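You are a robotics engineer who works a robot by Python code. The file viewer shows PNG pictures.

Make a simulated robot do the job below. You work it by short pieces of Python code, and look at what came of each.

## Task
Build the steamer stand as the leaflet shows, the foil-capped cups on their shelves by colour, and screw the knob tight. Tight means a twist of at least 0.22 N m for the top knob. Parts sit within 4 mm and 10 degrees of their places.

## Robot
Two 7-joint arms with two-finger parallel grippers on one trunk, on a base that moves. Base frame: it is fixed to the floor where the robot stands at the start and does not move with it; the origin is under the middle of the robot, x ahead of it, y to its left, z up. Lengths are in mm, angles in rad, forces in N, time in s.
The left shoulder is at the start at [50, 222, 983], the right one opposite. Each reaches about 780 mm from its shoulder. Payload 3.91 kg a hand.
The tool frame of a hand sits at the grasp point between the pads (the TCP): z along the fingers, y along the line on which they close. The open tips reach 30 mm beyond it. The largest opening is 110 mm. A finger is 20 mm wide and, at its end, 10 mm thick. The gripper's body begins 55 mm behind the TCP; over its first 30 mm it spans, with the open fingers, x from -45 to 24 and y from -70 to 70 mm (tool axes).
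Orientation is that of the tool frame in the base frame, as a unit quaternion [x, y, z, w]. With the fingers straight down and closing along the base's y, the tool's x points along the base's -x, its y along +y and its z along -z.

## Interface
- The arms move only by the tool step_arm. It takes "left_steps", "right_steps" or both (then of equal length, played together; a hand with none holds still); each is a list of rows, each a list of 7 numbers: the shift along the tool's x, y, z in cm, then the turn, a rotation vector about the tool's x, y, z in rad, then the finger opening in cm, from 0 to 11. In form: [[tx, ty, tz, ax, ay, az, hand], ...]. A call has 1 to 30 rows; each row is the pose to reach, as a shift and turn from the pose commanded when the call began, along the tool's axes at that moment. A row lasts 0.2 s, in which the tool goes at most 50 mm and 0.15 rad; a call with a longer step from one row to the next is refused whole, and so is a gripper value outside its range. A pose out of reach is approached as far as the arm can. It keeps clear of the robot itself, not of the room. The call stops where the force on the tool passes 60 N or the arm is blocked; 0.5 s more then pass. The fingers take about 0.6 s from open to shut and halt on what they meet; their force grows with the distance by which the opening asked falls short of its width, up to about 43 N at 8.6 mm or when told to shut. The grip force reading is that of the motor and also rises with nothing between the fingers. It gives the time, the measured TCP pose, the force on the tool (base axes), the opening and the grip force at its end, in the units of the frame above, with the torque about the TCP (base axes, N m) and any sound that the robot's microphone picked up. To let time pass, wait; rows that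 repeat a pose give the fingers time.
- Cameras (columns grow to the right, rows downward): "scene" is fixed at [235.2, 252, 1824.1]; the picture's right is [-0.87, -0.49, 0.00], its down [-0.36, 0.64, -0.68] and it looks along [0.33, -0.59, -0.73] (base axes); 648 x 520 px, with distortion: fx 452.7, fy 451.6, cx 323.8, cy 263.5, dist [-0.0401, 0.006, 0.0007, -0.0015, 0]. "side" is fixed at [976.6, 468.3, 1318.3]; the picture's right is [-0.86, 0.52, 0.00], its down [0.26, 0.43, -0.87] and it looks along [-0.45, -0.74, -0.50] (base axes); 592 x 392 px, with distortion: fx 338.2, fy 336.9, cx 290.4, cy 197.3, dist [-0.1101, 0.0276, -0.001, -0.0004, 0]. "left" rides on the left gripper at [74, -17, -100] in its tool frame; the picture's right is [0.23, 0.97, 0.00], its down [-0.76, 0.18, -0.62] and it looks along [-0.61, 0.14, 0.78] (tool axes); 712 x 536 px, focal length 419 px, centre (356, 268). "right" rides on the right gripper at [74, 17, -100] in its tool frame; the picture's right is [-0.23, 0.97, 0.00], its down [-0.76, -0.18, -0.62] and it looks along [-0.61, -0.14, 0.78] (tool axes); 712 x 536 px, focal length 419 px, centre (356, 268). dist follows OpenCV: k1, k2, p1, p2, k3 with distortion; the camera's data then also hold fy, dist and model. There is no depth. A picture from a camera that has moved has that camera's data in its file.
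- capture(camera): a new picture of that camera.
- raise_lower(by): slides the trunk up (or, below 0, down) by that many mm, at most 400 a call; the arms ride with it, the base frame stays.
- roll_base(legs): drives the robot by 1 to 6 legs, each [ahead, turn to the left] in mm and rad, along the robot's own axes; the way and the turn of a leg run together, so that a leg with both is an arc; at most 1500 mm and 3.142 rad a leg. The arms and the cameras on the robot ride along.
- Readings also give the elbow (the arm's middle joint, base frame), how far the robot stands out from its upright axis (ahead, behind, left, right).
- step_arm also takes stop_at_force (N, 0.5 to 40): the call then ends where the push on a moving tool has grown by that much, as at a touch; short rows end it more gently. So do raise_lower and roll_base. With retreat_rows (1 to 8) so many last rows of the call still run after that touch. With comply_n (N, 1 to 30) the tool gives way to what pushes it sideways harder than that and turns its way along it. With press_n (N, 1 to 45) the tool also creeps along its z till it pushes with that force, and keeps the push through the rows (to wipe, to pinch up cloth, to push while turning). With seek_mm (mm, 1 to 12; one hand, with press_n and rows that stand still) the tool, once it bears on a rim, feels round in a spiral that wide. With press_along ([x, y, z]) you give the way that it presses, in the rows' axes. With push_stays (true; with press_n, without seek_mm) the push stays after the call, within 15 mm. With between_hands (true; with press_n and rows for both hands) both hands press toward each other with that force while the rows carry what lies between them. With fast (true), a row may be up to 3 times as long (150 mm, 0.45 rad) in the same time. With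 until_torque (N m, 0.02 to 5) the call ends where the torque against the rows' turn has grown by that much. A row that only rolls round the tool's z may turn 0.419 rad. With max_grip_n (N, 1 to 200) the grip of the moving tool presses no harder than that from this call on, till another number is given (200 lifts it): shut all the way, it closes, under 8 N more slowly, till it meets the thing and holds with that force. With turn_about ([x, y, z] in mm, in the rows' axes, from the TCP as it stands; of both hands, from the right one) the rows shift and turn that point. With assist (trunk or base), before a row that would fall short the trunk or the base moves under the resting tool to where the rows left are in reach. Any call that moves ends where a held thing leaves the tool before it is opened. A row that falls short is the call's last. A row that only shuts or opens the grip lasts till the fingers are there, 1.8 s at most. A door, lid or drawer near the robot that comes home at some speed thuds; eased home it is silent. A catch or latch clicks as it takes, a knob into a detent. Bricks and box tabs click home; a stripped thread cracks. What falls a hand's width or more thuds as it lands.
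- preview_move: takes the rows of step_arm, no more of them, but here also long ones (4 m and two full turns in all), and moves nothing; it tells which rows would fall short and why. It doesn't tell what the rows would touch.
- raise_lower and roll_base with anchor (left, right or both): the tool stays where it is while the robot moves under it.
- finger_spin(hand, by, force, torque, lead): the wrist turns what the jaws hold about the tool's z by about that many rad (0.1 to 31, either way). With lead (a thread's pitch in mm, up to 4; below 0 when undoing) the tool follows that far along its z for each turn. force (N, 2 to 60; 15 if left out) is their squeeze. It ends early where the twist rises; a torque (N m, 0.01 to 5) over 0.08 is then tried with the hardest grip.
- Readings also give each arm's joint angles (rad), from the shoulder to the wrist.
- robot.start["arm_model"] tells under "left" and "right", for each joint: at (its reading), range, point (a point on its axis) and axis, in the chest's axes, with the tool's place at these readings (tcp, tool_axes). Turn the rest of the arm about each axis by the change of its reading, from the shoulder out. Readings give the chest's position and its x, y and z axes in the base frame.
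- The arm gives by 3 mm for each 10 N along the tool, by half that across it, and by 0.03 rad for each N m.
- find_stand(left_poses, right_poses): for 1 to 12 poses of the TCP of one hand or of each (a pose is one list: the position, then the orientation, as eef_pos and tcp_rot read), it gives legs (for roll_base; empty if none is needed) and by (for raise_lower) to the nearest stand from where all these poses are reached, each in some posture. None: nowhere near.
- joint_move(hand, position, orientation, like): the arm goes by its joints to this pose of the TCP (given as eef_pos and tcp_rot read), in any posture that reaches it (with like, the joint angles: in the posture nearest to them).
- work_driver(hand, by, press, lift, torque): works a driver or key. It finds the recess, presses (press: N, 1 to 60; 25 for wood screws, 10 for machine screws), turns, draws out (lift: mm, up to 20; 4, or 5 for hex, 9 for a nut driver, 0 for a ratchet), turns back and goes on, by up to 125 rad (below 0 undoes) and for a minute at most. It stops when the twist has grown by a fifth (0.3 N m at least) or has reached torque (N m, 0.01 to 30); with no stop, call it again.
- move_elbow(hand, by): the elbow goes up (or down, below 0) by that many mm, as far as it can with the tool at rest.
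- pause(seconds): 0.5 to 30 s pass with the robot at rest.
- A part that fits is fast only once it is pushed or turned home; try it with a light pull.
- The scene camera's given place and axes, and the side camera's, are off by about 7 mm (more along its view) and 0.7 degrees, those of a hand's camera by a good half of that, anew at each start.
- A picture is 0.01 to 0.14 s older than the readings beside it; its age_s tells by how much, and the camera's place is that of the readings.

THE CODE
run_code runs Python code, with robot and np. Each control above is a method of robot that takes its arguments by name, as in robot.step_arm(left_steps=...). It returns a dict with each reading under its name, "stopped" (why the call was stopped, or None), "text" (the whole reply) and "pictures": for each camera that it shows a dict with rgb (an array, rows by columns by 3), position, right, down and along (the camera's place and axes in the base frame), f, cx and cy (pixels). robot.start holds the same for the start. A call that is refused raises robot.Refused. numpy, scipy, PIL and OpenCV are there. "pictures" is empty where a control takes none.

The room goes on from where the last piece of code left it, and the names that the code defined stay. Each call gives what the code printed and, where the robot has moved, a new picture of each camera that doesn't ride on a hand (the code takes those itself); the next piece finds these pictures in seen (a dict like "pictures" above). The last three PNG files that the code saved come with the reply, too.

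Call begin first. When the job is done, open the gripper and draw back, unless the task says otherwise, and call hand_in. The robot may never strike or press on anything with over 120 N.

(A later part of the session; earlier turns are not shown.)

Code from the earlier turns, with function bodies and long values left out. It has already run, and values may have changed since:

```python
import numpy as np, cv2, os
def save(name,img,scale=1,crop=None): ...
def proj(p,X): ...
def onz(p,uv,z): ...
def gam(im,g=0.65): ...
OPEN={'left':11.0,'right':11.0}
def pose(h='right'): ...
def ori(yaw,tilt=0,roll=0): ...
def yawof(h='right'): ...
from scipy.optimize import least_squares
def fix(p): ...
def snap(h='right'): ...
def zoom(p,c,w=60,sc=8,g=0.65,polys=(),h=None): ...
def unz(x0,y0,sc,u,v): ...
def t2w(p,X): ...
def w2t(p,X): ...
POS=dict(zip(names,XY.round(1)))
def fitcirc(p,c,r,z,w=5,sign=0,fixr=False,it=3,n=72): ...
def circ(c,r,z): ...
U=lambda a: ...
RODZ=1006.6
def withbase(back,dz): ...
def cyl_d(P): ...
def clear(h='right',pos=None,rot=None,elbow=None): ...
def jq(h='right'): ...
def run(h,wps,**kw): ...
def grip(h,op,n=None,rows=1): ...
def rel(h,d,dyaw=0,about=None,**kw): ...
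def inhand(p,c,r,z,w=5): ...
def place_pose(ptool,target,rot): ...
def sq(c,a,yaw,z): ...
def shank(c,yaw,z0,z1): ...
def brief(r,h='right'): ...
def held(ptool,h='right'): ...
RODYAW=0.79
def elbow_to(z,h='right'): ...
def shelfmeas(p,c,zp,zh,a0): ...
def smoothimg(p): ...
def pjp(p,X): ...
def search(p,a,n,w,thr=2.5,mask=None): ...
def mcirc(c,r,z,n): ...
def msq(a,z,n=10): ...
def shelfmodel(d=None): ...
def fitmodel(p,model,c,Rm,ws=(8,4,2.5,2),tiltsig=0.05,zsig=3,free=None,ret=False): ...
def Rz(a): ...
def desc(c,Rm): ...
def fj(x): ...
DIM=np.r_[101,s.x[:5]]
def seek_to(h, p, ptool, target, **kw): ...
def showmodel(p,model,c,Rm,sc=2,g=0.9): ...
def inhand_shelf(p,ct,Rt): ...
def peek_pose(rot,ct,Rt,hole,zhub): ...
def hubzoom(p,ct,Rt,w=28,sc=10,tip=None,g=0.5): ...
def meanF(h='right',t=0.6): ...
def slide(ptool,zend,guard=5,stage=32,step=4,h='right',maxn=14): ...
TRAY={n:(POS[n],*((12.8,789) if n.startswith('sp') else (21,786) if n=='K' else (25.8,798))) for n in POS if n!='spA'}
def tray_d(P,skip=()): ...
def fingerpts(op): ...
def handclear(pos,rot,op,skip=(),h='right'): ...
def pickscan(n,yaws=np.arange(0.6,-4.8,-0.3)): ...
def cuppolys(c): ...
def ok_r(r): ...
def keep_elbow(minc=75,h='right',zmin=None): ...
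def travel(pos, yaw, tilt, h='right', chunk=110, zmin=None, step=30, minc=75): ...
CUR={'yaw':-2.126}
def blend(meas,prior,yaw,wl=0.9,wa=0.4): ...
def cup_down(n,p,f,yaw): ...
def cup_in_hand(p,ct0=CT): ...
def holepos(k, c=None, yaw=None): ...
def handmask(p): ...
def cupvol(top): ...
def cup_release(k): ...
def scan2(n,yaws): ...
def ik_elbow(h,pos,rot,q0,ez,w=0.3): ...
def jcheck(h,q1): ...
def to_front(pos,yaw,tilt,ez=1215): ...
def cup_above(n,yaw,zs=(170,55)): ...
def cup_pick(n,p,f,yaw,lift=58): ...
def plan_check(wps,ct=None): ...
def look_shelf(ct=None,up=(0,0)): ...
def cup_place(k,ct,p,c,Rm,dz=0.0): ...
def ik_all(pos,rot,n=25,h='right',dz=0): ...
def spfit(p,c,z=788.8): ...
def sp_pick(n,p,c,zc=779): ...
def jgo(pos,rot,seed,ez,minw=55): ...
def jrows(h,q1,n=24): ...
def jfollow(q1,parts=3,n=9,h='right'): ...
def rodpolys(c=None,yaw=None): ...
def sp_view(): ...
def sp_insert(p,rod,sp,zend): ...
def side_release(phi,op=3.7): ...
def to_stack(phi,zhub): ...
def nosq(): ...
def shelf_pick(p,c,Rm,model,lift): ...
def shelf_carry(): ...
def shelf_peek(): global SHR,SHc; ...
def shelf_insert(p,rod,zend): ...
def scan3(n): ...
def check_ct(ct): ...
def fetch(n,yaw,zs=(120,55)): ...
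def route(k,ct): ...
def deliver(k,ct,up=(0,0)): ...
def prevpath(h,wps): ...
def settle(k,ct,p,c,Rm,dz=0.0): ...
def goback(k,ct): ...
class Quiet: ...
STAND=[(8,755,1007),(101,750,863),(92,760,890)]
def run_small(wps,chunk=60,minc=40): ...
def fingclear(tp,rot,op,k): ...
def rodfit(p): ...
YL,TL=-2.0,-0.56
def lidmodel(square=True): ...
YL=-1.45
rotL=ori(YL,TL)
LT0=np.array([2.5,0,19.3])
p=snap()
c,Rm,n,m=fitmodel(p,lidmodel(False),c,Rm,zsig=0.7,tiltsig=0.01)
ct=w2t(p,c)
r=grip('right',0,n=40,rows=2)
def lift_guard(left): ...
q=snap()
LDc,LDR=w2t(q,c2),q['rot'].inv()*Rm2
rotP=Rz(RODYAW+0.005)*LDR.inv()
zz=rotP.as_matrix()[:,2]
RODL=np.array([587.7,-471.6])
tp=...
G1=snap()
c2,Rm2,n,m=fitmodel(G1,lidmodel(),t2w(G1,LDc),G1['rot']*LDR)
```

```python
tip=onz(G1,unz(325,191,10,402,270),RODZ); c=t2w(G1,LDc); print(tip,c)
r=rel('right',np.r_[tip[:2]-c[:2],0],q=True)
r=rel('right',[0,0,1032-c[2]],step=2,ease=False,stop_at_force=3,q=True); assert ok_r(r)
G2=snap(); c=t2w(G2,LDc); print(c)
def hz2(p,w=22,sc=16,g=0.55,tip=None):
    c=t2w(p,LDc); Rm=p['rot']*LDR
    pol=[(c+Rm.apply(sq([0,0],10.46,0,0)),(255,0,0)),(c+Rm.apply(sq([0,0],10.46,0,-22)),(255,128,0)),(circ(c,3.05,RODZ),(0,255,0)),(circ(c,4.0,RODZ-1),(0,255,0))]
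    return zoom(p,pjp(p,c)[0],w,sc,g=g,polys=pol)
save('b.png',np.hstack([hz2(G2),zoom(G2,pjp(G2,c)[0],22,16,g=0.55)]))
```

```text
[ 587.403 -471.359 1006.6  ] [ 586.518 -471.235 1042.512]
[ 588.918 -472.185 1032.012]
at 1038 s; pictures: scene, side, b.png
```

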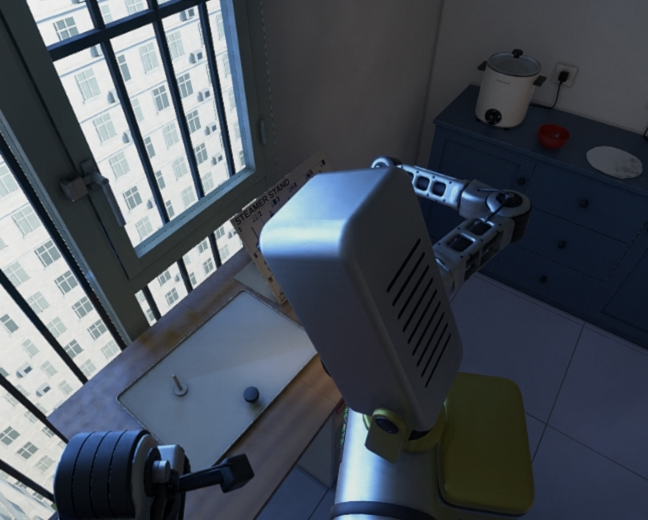

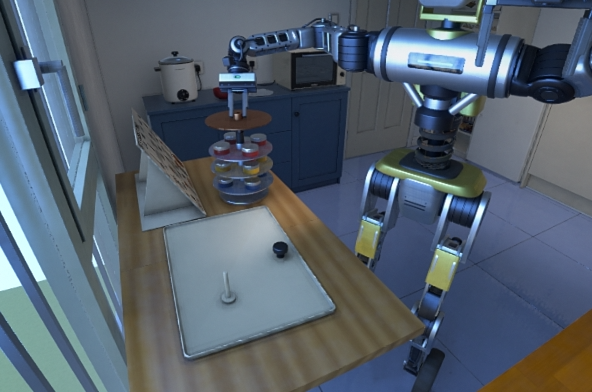

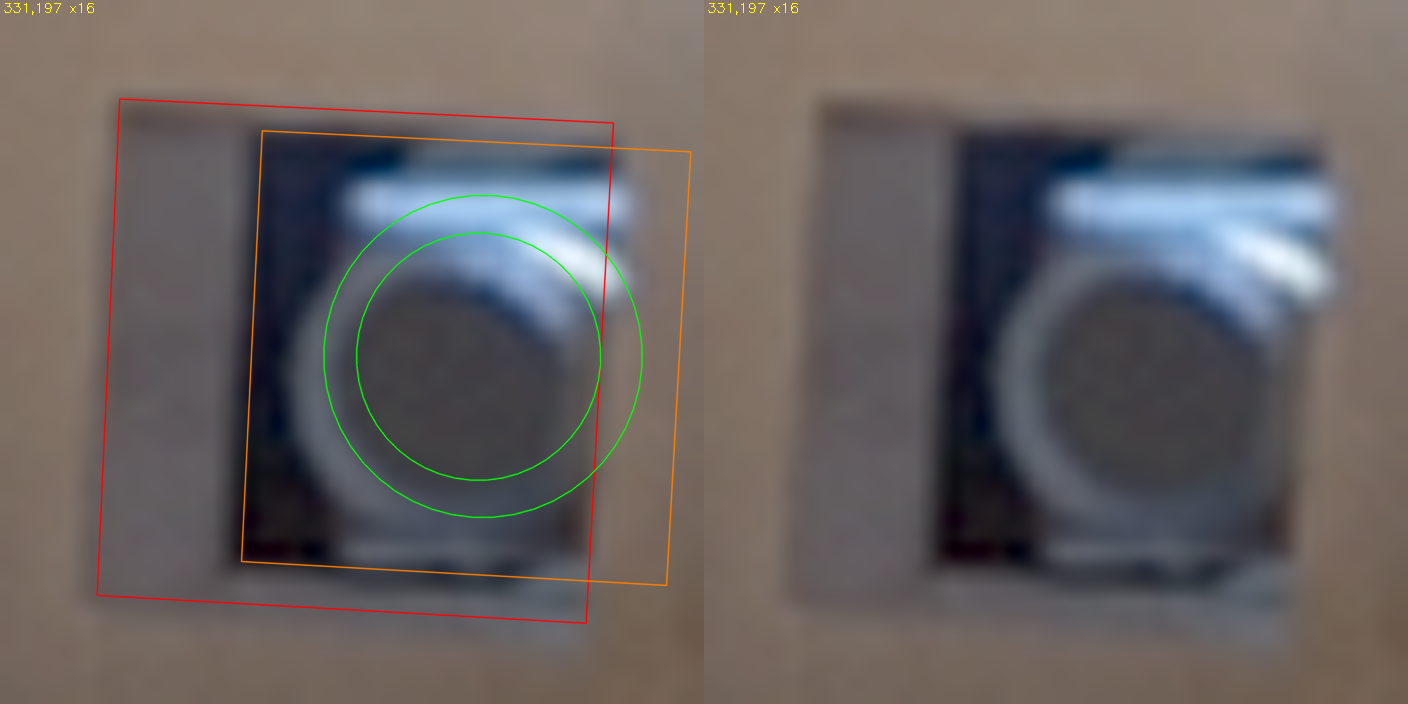

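```python
c=t2w(G2,LDc)
a=onz(G2,unz(331,197,16,452,385),RODZ); b=onz(G2,unz(331,197,16,479-11,356+2),RODZ); d=(a-b); d[2]=0; print(d)
P0,R0=pose(); cc=P0+R0.apply(LDc)
r=rel('right',d,dyaw=0.03,about=cc,q=True)
G3=snap(); c=t2w(G3,LDc); print(c)
save('b.png',np.hstack([hz2(G3),zoom(G3,pjp(G3,c)[0],22,16,g=0.55)]))
```

```text
[-0.741 -0.235  0.   ]
[ 586.248 -471.651 1032.344]
at 1038 s; pictures: scene, side, b.png
```

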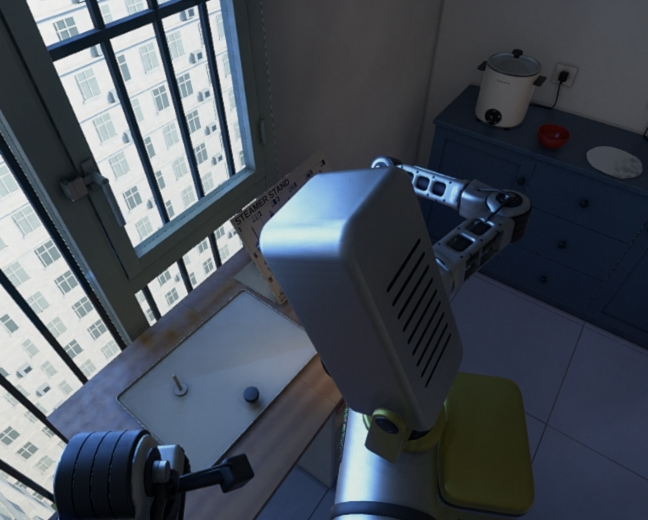

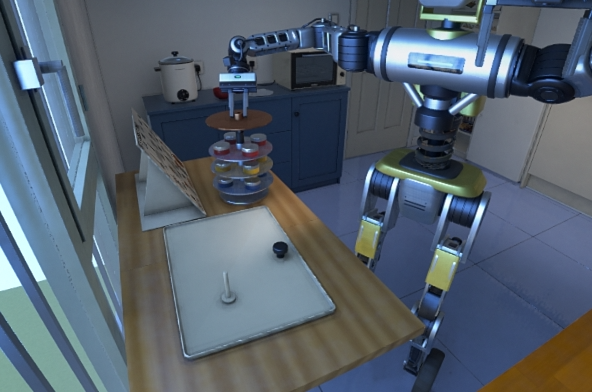

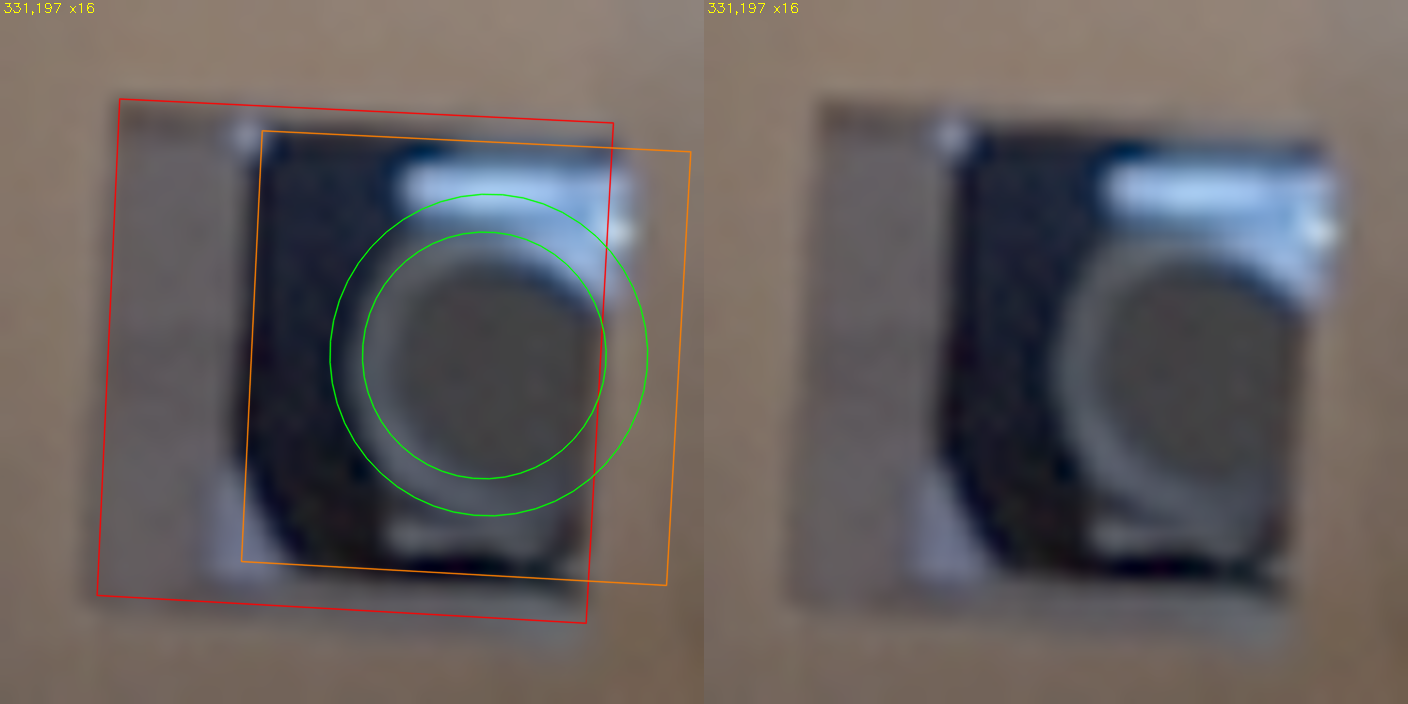

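```python
a=onz(G3,unz(331,197,16,508,368),RODZ); b=onz(G3,unz(331,197,16,473,357),RODZ); d=(a-b); d[2]=0; print(d)
r=rel('right',0.7*d+[0,0,-1],q=True)
r=rel('right',[0,0,1015-(c[2]-1)],step=1.5,ease=False,stop_at_force=3,q=True); print(ok_r(r),meanF())
G4=snap(); c=t2w(G4,LDc); print(c)
save('b.png',np.hstack([hz2(G4),zoom(G4,pjp(G4,c)[0],22,16,g=0.55)]))
```

```text
[ 0.498 -0.77   0.   ]
True (array([-0.6, -0.4, -2.4]), array([-0.05,  0.01, -0.01]))
[ 587.608 -472.399 1016.027]
at 1042 s; pictures: scene, side, b.png
```

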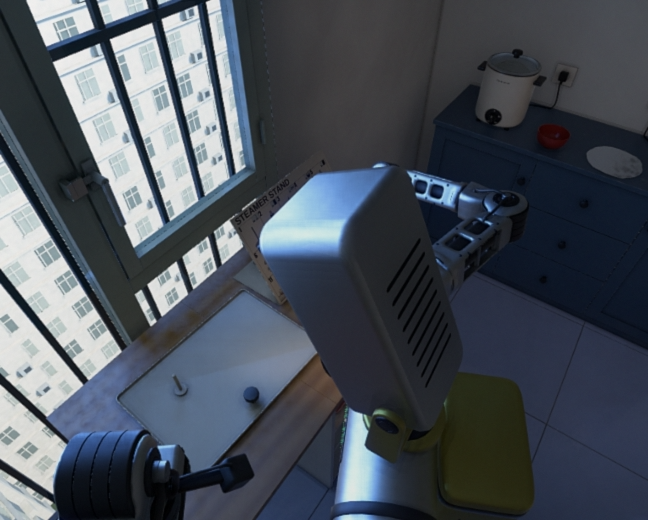

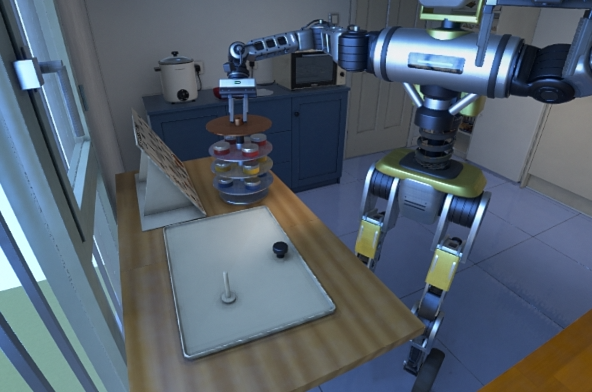

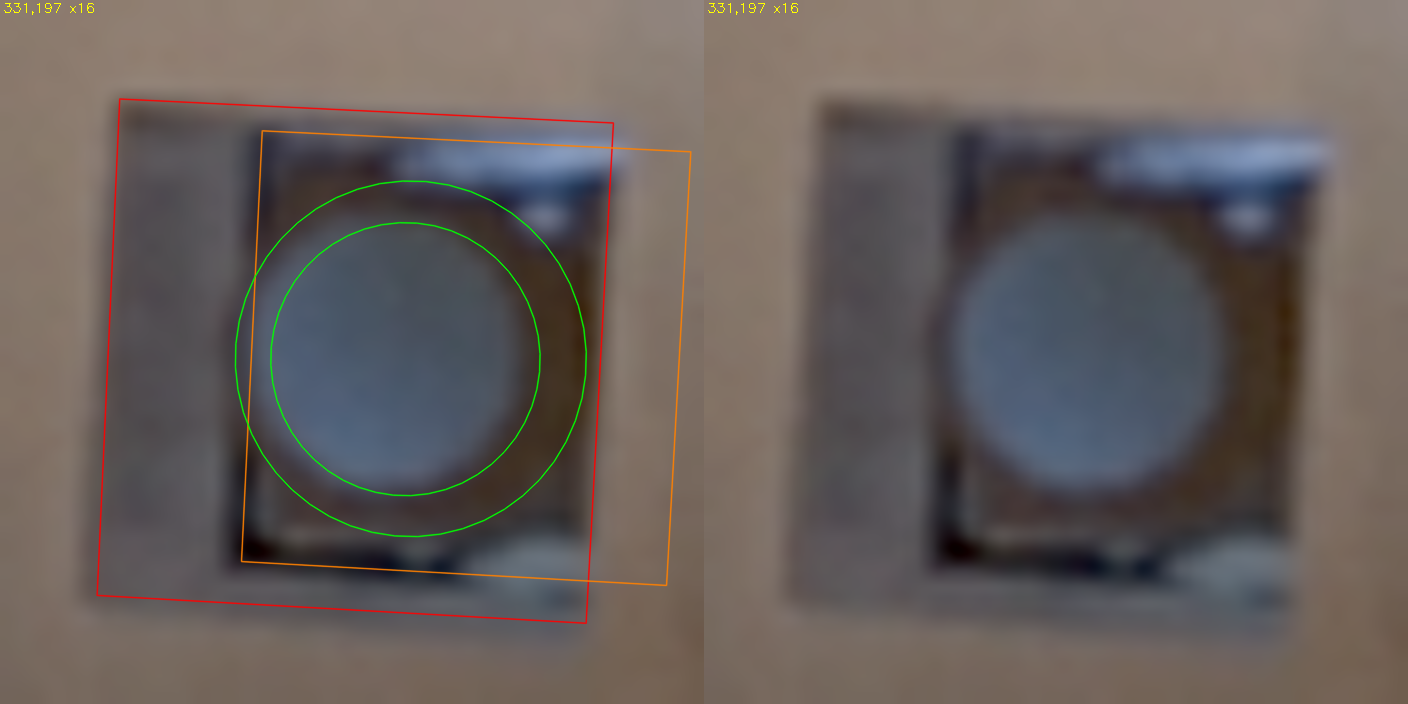

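```python
for i in range(4):
    left=held(LDc)[2]-993.3
    r=rel('right',[0,0,-min(14,left+4)],step=1,ease=False,stop_at_force=3.5 if left>12 else 4.5,q=True)
    F,T=meanF(); print(bool(r['stopped']),held(LDc),F,T)
    if r['stopped']: break
G5=snap(); c=t2w(G5,LDc); print(c)
save('b.png',np.hstack([hz2(G5,w=30,sc=11),zoom(G5,pjp(G5,c)[0],30,11,g=0.55)]))
```

```text
False [ 587.2   -471.214 1000.625] [ 0.  -0.3 -3. ] [-0.04  0.05 -0.03]
t=1048.7 r p=[ 581.7 -481.2 1006.3] yaw=-2.072 z=[ 0.258  0.462 -0.849] F=[-0.8  0.3 -2.7] T=[-0.02  0.05  0.01] gap=29.4 g=43.1 stop=stopped in row 12 (right hand): the force on the tool changed by as much as was asked; the commanded pose now lies on the row's line, as far along as the tool got
   > stopped in row 12 (right hand): the force on the tool changed by as much as was asked; the commanded pose now lies on the row's line, as far along as the tool got
True [ 587.5   -471.114  991.225] [ 0.3 -0.2 -3.4] [-0.06  0.02  0.02]
[ 588.058 -471.249  992.327]
at 1049 s; pictures: scene, side, b.png
```

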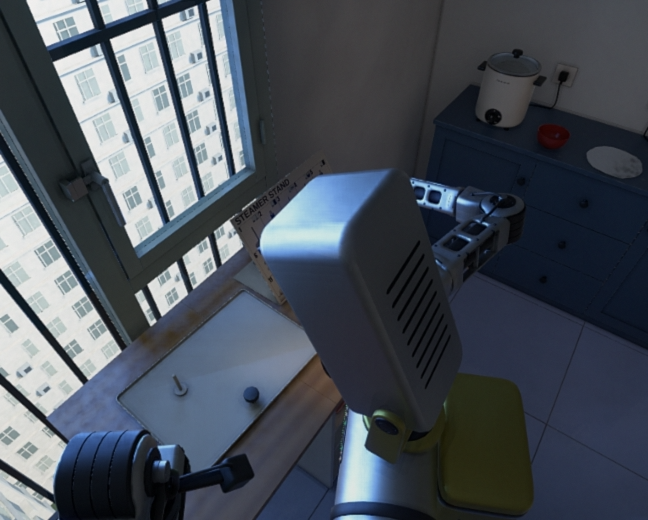

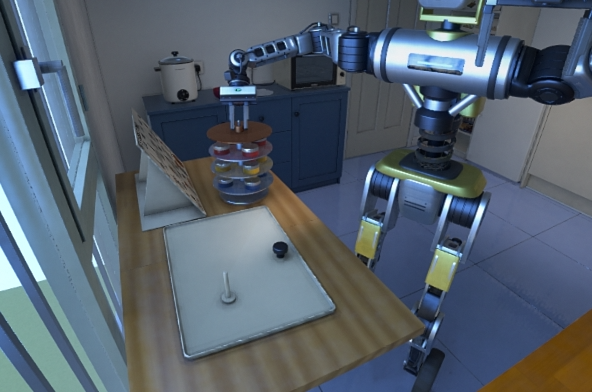

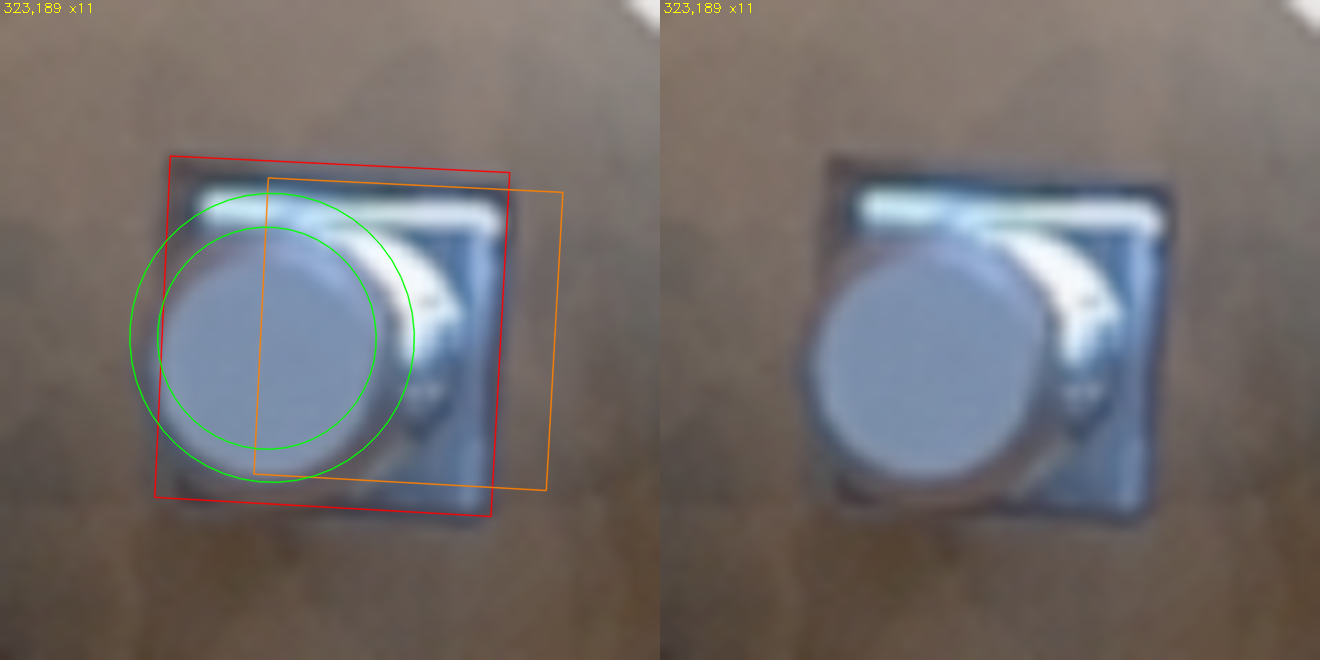

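```python
r=rel('right',[0,0,-3],step=0.5,ease=False,stop_at_force=4,q=True); print(bool(r['stopped']),held(LDc),meanF())
grip('right',4.2)
r=rel('right',[0,0,24],step=5,ease=False,stop_at_force=4,q=True); assert ok_r(r)
r=rel('right',[0,0,20],step=10,q=True,op=5.5); assert ok_r(r)
p=snap(); c,Rm,n,m=fitmodel(p,lidmodel(False),np.r_[587.7,-471.5,992.8],Rz(0.82)); print(desc(c,Rm),n,m)
save('a.png',showmodel(p,lidmodel(),c,Rm))
STAND[:]=[(8,755,1007),(101,750,977),(15,760,994)]
TRAY.pop('stack'); print(TRAY)
```

```text
t=1051.0 r p=[ 581.4 -481.3 1006.3] yaw=-2.072 z=[ 0.258  0.462 -0.849] F=[-0.6 -0.1 -2.8] T=[-0.03  0.01  0.03] gap=29.4 g=43.0 stop=stopped in row 6 (right hand): the force on the tool changed by as much as was asked; the commanded pose now lies on the row's line, as far along as the tool got
   > stopped in row 6 (right hand): the force on the tool changed by as much as was asked; the commanded pose now lies on the row's line, as far along as the tool got
True [ 587.1   -471.214  991.225] (array([-0.3,  0.7, -2.5]), array([-0.05,  0.  , -0.01]))
t=1052.2 r p=[ 581.1 -480.7 1008.2] yaw=-2.072 z=[ 0.258  0.462 -0.849] F=[-0.6 -0.3 -0.8] T=[-0.02  0.01  0.01] gap=41.9 g=0.0 stop=None
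c=[ 588.09 -469.99  993.25] yaw=0.8201 up=[ 0.005 -0.005] 92 0.1883878483810266
{'K': (array([ 649.506, -113.191]), 21, 786), 'peg': (array([821.6, -43.4]), 15, 840)}
at 1055 s; pictures: scene, side, a.png
```

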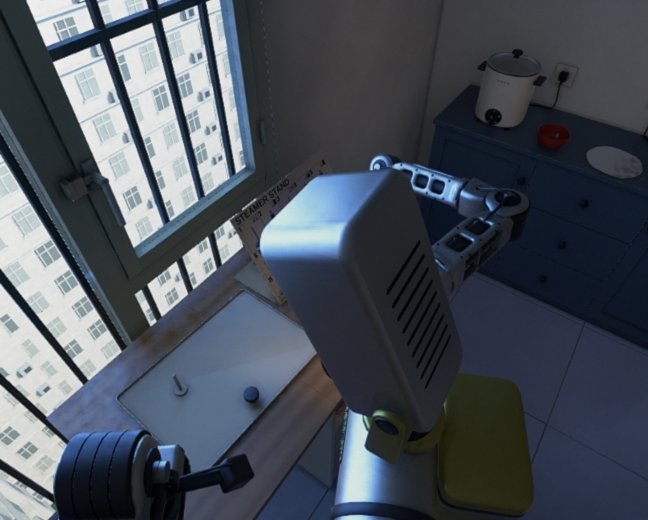

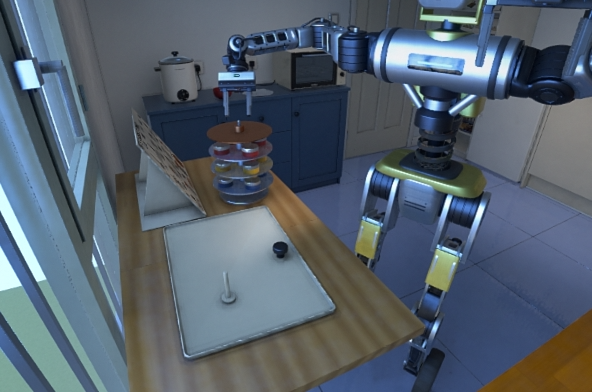

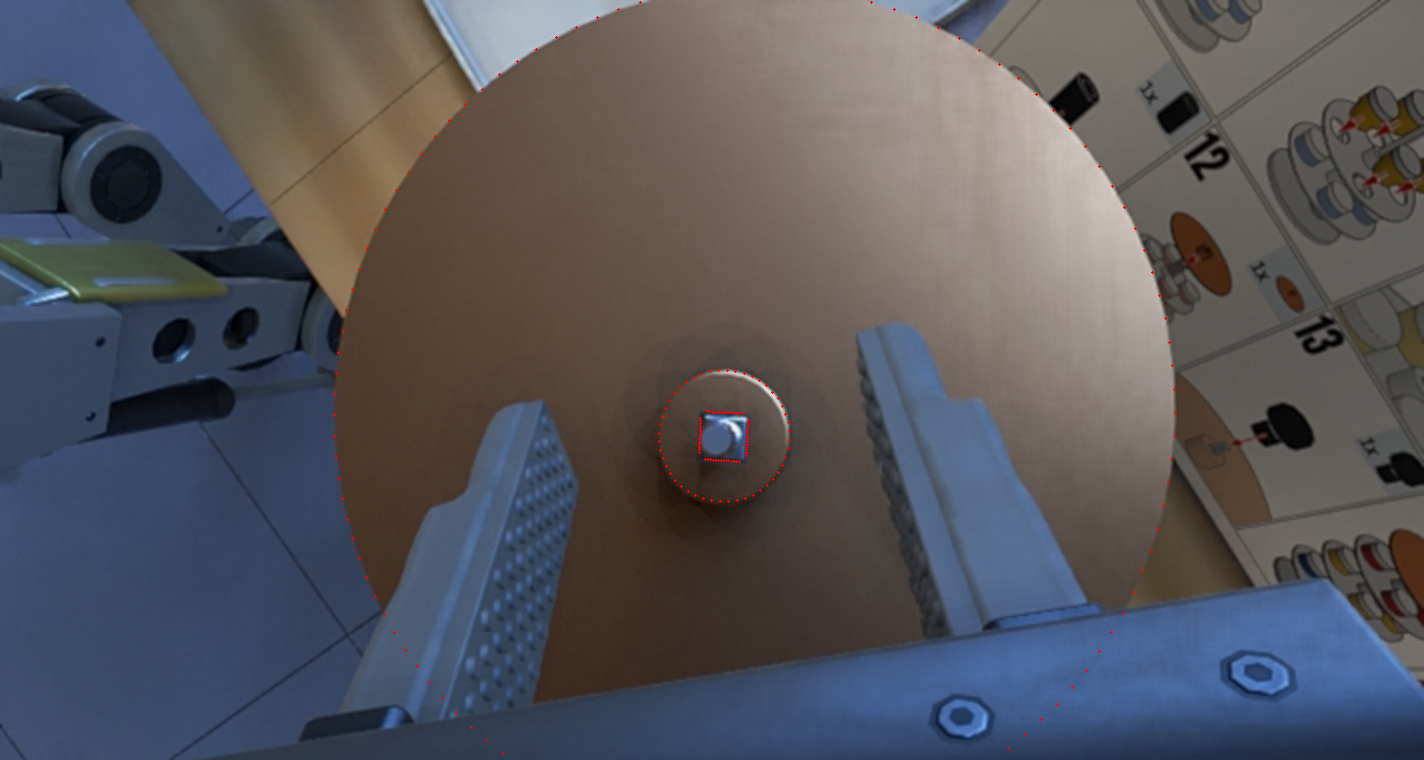

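```python
OPEN['right']=5.5
CUR['yaw']=yawof('right'); print(CUR)
with Quiet():
    travel([587.7,-471.5,1085],-2.1,-0.25,step=15)
    travel([587.7,-471.5,1065],-2.1,0,step=15)
V1=snap(); c,Rm,n,m=fitmodel(V1,lidmodel(False),np.r_[587.7,-471.5,993],Rz(0.82),zsig=0.5,tiltsig=0.01); print(desc(c,Rm),n,m, fitcirc(V1,c,3.05,RODZ,w=5))
save('a.png',zoom(V1,proj(V1,np.r_[c[:2],998])[0],50,8,g=0.8,polys=[(circ(c,3.05,RODZ),(255,0,0)),(circ(c,14.35,c[2]),(255,0,0))]))
with Quiet():
    travel([600,-440,1095],-2.1,0)
    travel([660,-290,1060],-2.1,0)
    travel([655,-140,960],-2.1,0.15)
    travel(np.r_[POS['K'],850],-2.1,0.3)
K1=snap(); jq()
save('b.png',zoom(K1,proj(K1,np.r_[POS['K'],772])[0],80,6,g=0.5))
```

```text
{'yaw': np.float64(-2.072771022366739)}

min clearance 114
t=1057.4 r p=[ 587.6 -471.2 1066.1] yaw=-2.103 z=[ 0.001  0.003 -1.   ] F=[-0.4 -0.6  0.1] T=[-0.01 -0.04  0.  ] gap=54.7 g=0.1 stop=None
  q [1.11, 2.232, -1.251, 2.033, -1.34, 1.4, -0.862] elbow [304.4, -504.5, 1301.6] cz 1219.0 {'body': 114, 'cam': 148, 'wrist': 127, 'fore': 201, 'upper': 273}
c=[ 587.63 -472.79  993.07] yaw=0.8149 up=[0.003 0.001] 82 0.13723737161871763 (array([ 587.364, -473.037]), np.float64(4.11129043807574), 62)
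   elbow up [590.6, -338.9, 1075.4] -> [613.8, -334.1, 1118.6] {'body': 216, 'cam': 294, 'wrist': 241, 'fore': 98, 'upper': 88}
min clearance 81
t=1066.7 r p=[ 651.6 -115.4  852.4] yaw=-2.102 z=[-0.149 -0.256 -0.955] F=[ 0.2  0.8 -0.2] T=[0.   0.01 0.02] gap=54.7 g=0.0 stop=None
  q [1.1, 0.78, -1.587, 1.765, -1.874, 1.585, 0.34] elbow [613.8, -334.1, 1118.6] cz 1221.5 {'body': 216, 'cam': 294, 'wrist': 241, 'fore': 98, 'upper': 88}
  q [1.1, 0.78, -1.587, 1.765, -1.874, 1.585, 0.34] elbow [613.8, -334.1, 1118.6] cz 1221.5 {'body': 216, 'cam': 294, 'wrist': 241, 'fore': 98, 'upper': 88}
at 1067 s; pictures: scene, side, a.png, b.png
```

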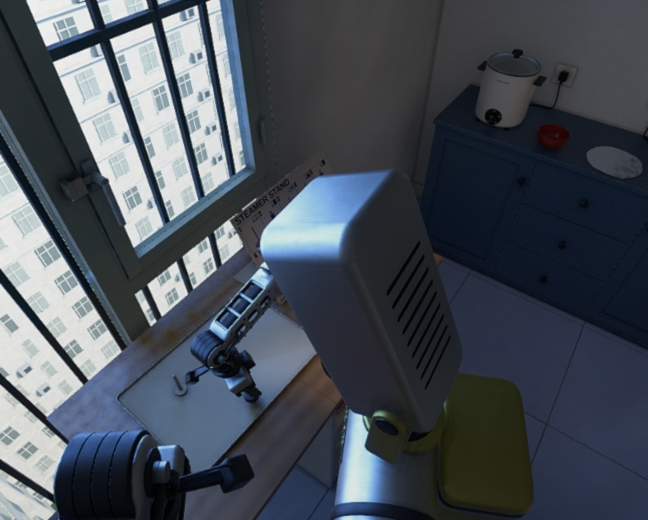

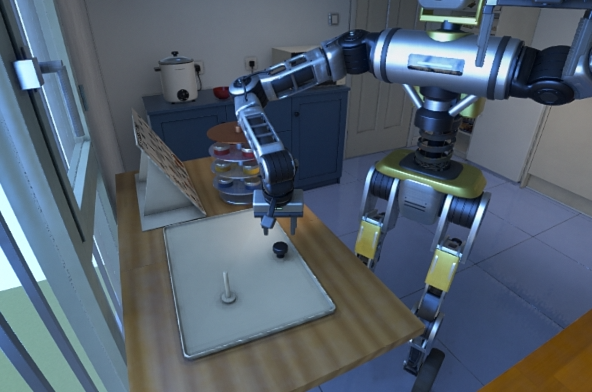

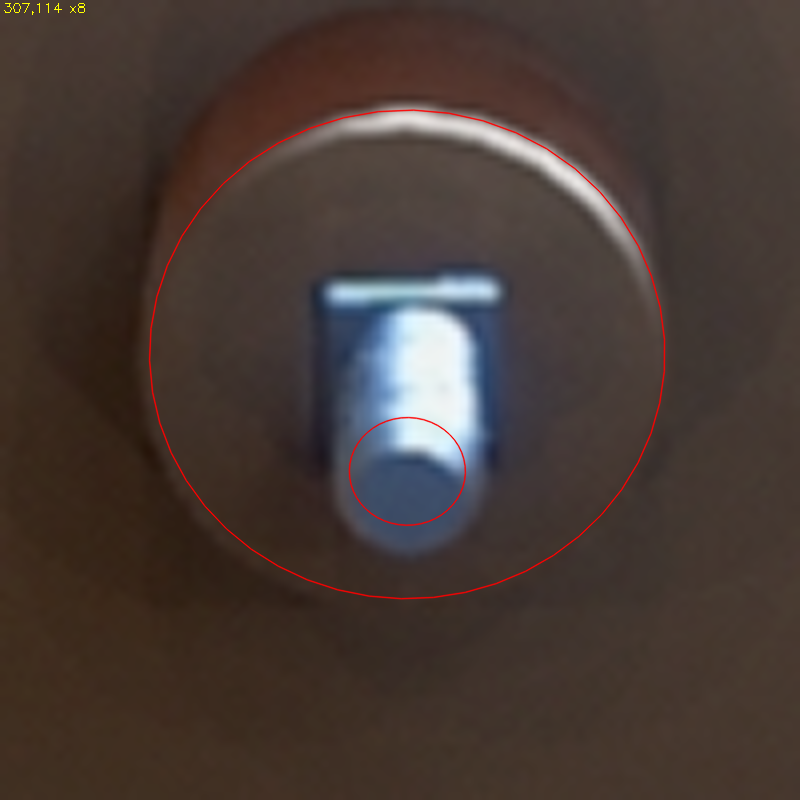

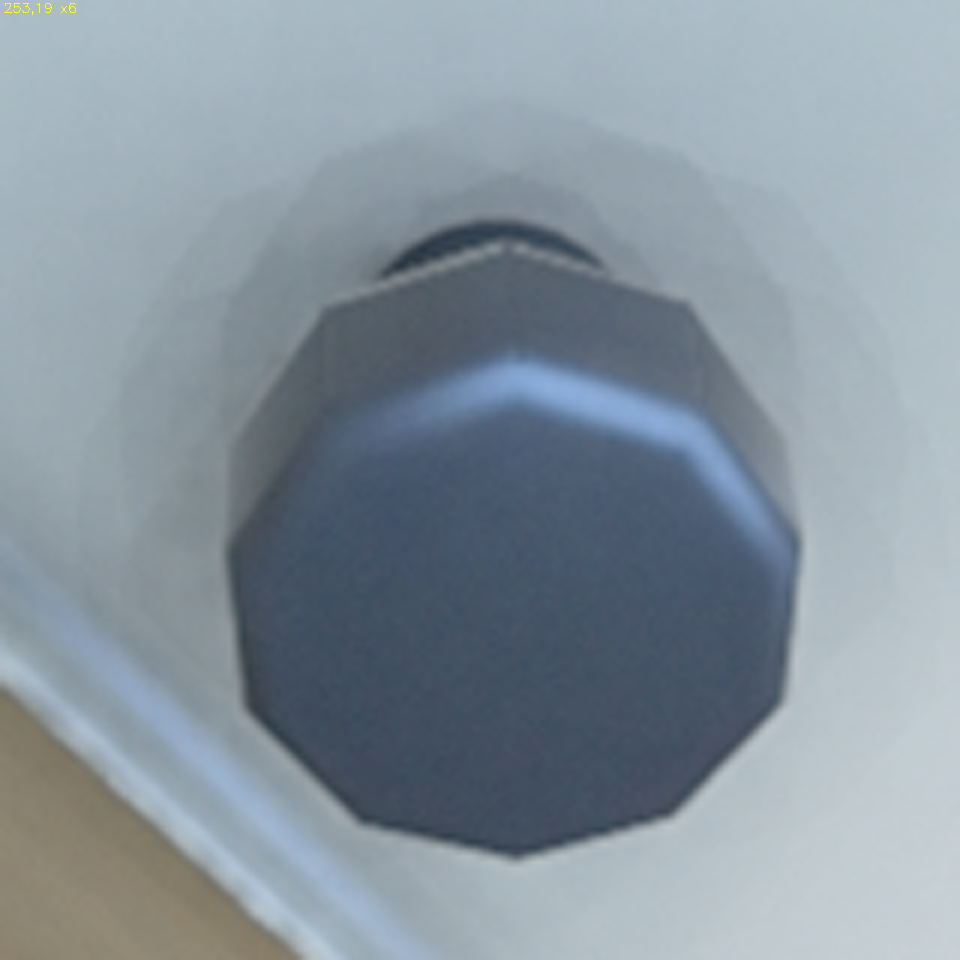

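```python
with Quiet():
    travel(np.r_[POS['K']+45*U(-2.1)[:2],850],-2.1,-0.3,step=15)
    K2=snap()
    travel(np.r_[POS['K']-25*U(-2.1)[:2],835],-2.1,0.35,step=15)
    K3=snap()
save('a.png',zoom(K2,proj(K2,np.r_[POS['K'],780])[0],70,6,g=0.5))
save('b.png',zoom(K3,proj(K3,np.r_[POS['K'],772])[0],80,6,g=0.5))
```

```text
min clearance 76
t=1072.1 r p=[661.6 -93.1 833.4] yaw=-2.106 z=[-0.171 -0.297 -0.94 ] F=[ 0.1 -0.4  0.5] T=[ 0.   -0.02  0.  ] gap=54.7 g=0.0 stop=None
  q [1.073, 0.656, -1.578, 1.602, -1.883, 1.614, 0.312] elbow [618.5, -299.8, 1100.2] cz 1221.6 {'body': 243, 'cam': 324, 'wrist': 271, 'fore': 95, 'upper': 85}
at 1072 s; pictures: scene, side, a.png, b.png
```

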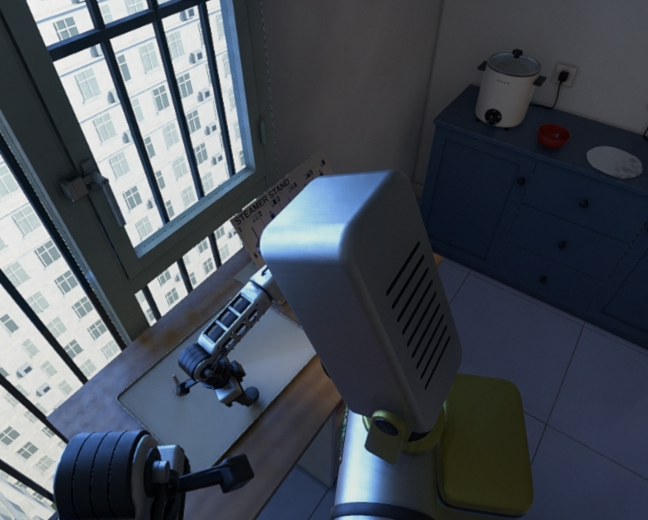

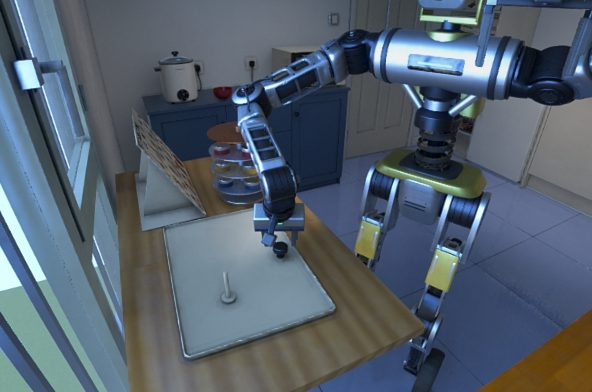

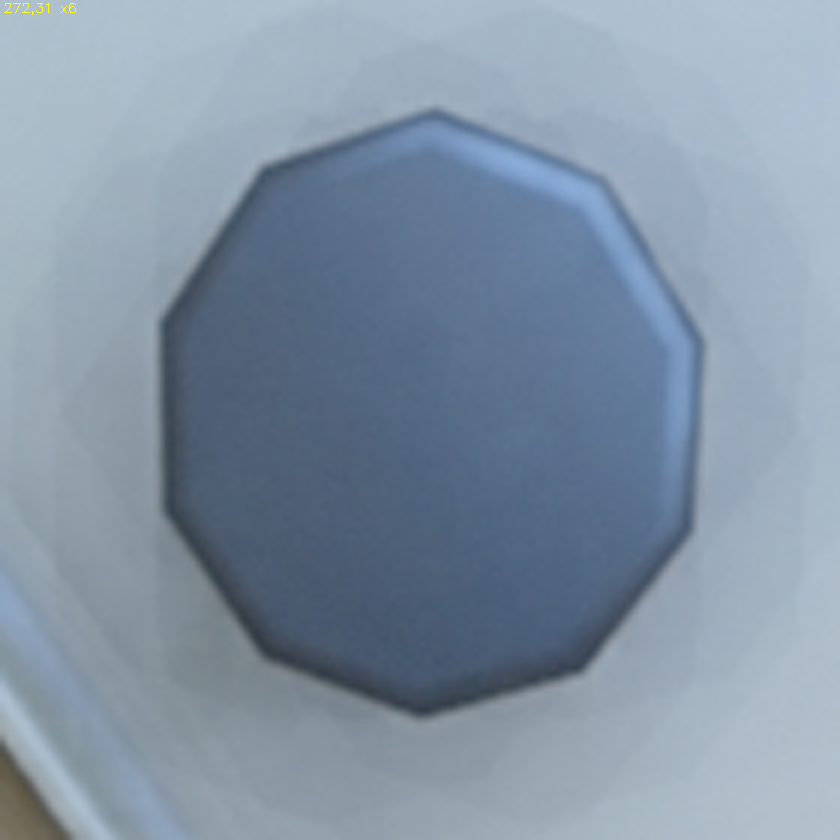

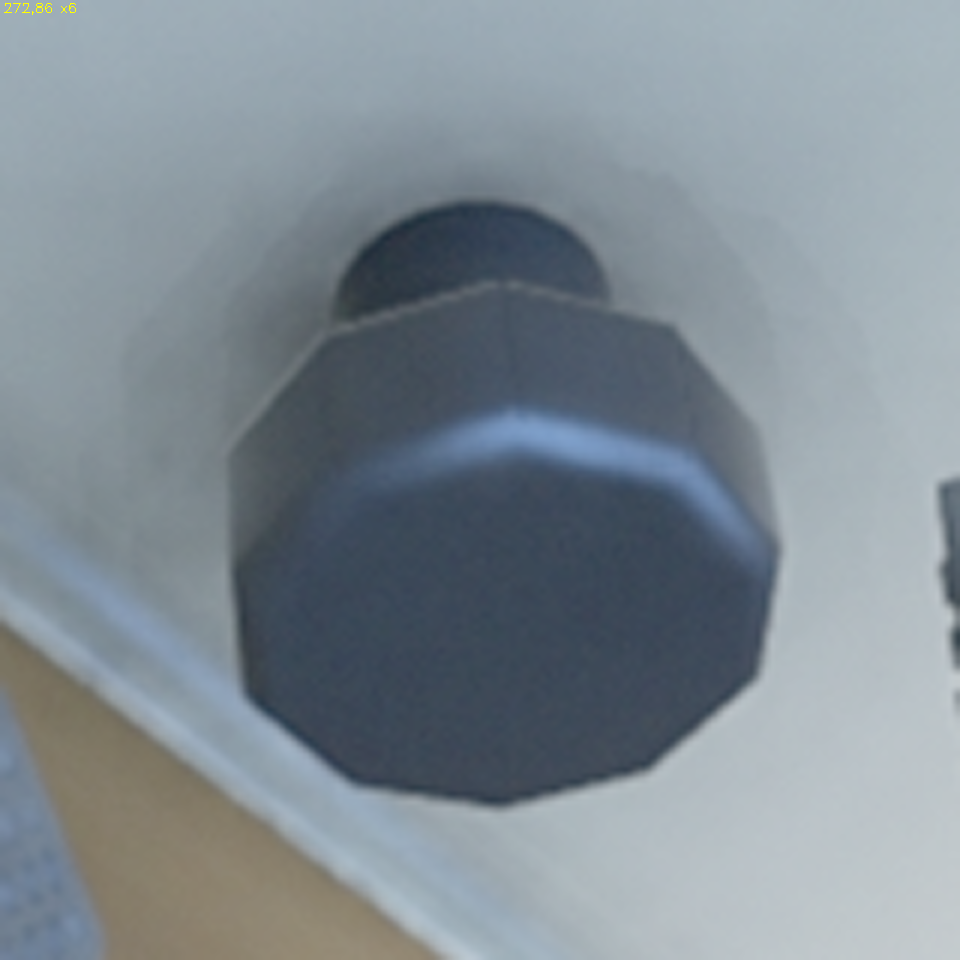

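```python
o1=[(514,355),(697,415),(800,545),(785,705),(675,815),(517,858),(360,822),(248,708),(228,555),(327,420)]
o2=[(436,108),(604,177),(704,343),(691,528),(585,670),(423,717),(264,657),(166,510),(161,321),(263,171)]
o3=[(513,408),(690,447),(781,548),(759,680),(651,768),(502,806),(352,782),(245,693),(232,570),(328,458)]
low1={0:(507,241),1:(689,302),9:(325,308)}; low3={0:(505,279),1:(673,323),9:(327,333)}
OBS=[(K1,(253,19),o1,low1),(K2,(272,31),o2,{}),(K3,(272,86),o3,low3)]
def kres(x):
    cx,cy,z,Rk,ph,zl=x; out=[]
    for p,org,o,low in OBS:
        X=np.array([[cx+Rk*np.cos(ph-k*np.pi/5),cy+Rk*np.sin(ph-k*np.pi/5),z] for k in range(10)])
        uv=np.array([unz(*org,6,*a) for a in o]); out.append((pjp(p,X)-uv).ravel())
        for k,a in low.items(): out.append((pjp(p,np.r_[X[k,:2],zl][None])[0]-np.array(unz(*org,6,*a))))
    return np.concatenate(out)
s=least_squares(kres,[649.5,-113,783,20,0.8,770]); print(s.x, np.abs(s.fun).mean(), np.abs(s.fun).max())
KX=s.x
# shank foot
for uv in ((340,290),(380,232),(480,200),(570,232),(605,285)): 
    P=onz(K3,unz(272,86,6,*uv),753.5); print(P,np.linalg.norm(P[:2]-KX[:2]))
print('flat normals',(KX[4]+np.pi/10)%(np.pi/5))
```

```text
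[ 650.076 -114.402  786.427   19.283    0.789  774.375] 1.379960332068271 3.0246627677801854
[ 644.376 -105.444  753.5  ] 10.617008228336074
[ 650.139 -103.964  753.5  ] 10.437636471587167
[ 657.058 -107.281  753.5  ] 9.971841305808807
[ 659.648 -114.148  753.5  ] 9.575441731071738
[ 658.226 -119.678  753.5  ] 9.708791260339558
flat normals 0.4750951951429634
at 1072 s; pictures: none, as the robot has not moved
```

```python
KR,KH=19.28,12.0
def knobmodel():   # origin: centre of the head's upper side edge; x toward a corner
    P=[];T=[]
    for k in range(10):
        a=KR*U(k*np.pi/5); b=KR*U((k+1)*np.pi/5)
        for t in np.linspace(.15,.85,8): P.append(a+(b-a)*t); T.append((b-a)/np.linalg.norm(b-a))
    return np.array(P),np.array(T)
def knobsil(p,c,Rm):
    # silhouette edges only: upper edge on the far side, lower edge on the camera's side
    P,T=knobmodel(); N=Rm.apply(np.cross(T,[0,0,1])); X=c+Rm.apply(P); facing=((p['position']-X)*N).sum(1)>0
    P=P.copy(); P[facing,2]-=KH; return P,T
def fitknob(p,c,Rm,**kw):
    c,Rm,n,m=fitmodel(p,knobsil(p,c,Rm),c,Rm,**{**dict(ws=(8,4,2.5,2),tiltsig=0.01,zsig=1.0),**kw}); print('  knob',desc(c,Rm),n,round(m,2),'tool',w2t(p,c).round(2)); return c,Rm
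YK=-2.353; KT0=np.array([0,0,10.0]); c=np.r_[KX[:3]]; Rm=Rz(KX[4]); OPEN['right']=5.2
with Quiet():
    travel(np.r_[c[:2],850],YK,0,step=15,minc=60)
    travel(np.r_[c[:2],830],YK,0,step=10,minc=60)
p=snap(); c,Rm=fitknob(p,c,Rm); save('a.png',showmodel(p,knobsil(p,c,Rm),c,Rm)); jq()
```

```text
min clearance 77
t=1075.0 r p=[ 649.8 -112.9  830.8] yaw=-2.353 z=[ 0.004 -0.005 -1.   ] F=[-0.7  0.6  0.9] T=[ 0.03 -0.01 -0.02] gap=52.0 g=0.0 stop=None
  q [0.965, 0.93, -1.536, 1.909, -2.08, 1.279, 0.614] elbow [583.0, -379.4, 1113.2] cz 1222.5 {'body': 187, 'cam': 249, 'wrist': 210, 'fore': 77, 'upper': 77}
  knob c=[ 650.65 -114.35  787.2 ] yaw=0.7939 up=[ 0.002 -0.004] 74 0.13 tool [-0.02  0.97 44.47]
  q [0.965, 0.93, -1.536, 1.909, -2.08, 1.279, 0.614] elbow [583.0, -379.4, 1113.2] cz 1222.5 {'body': 187, 'cam': 249, 'wrist': 210, 'fore': 77, 'upper': 77}
at 1075 s; pictures: scene, side, a.png
```

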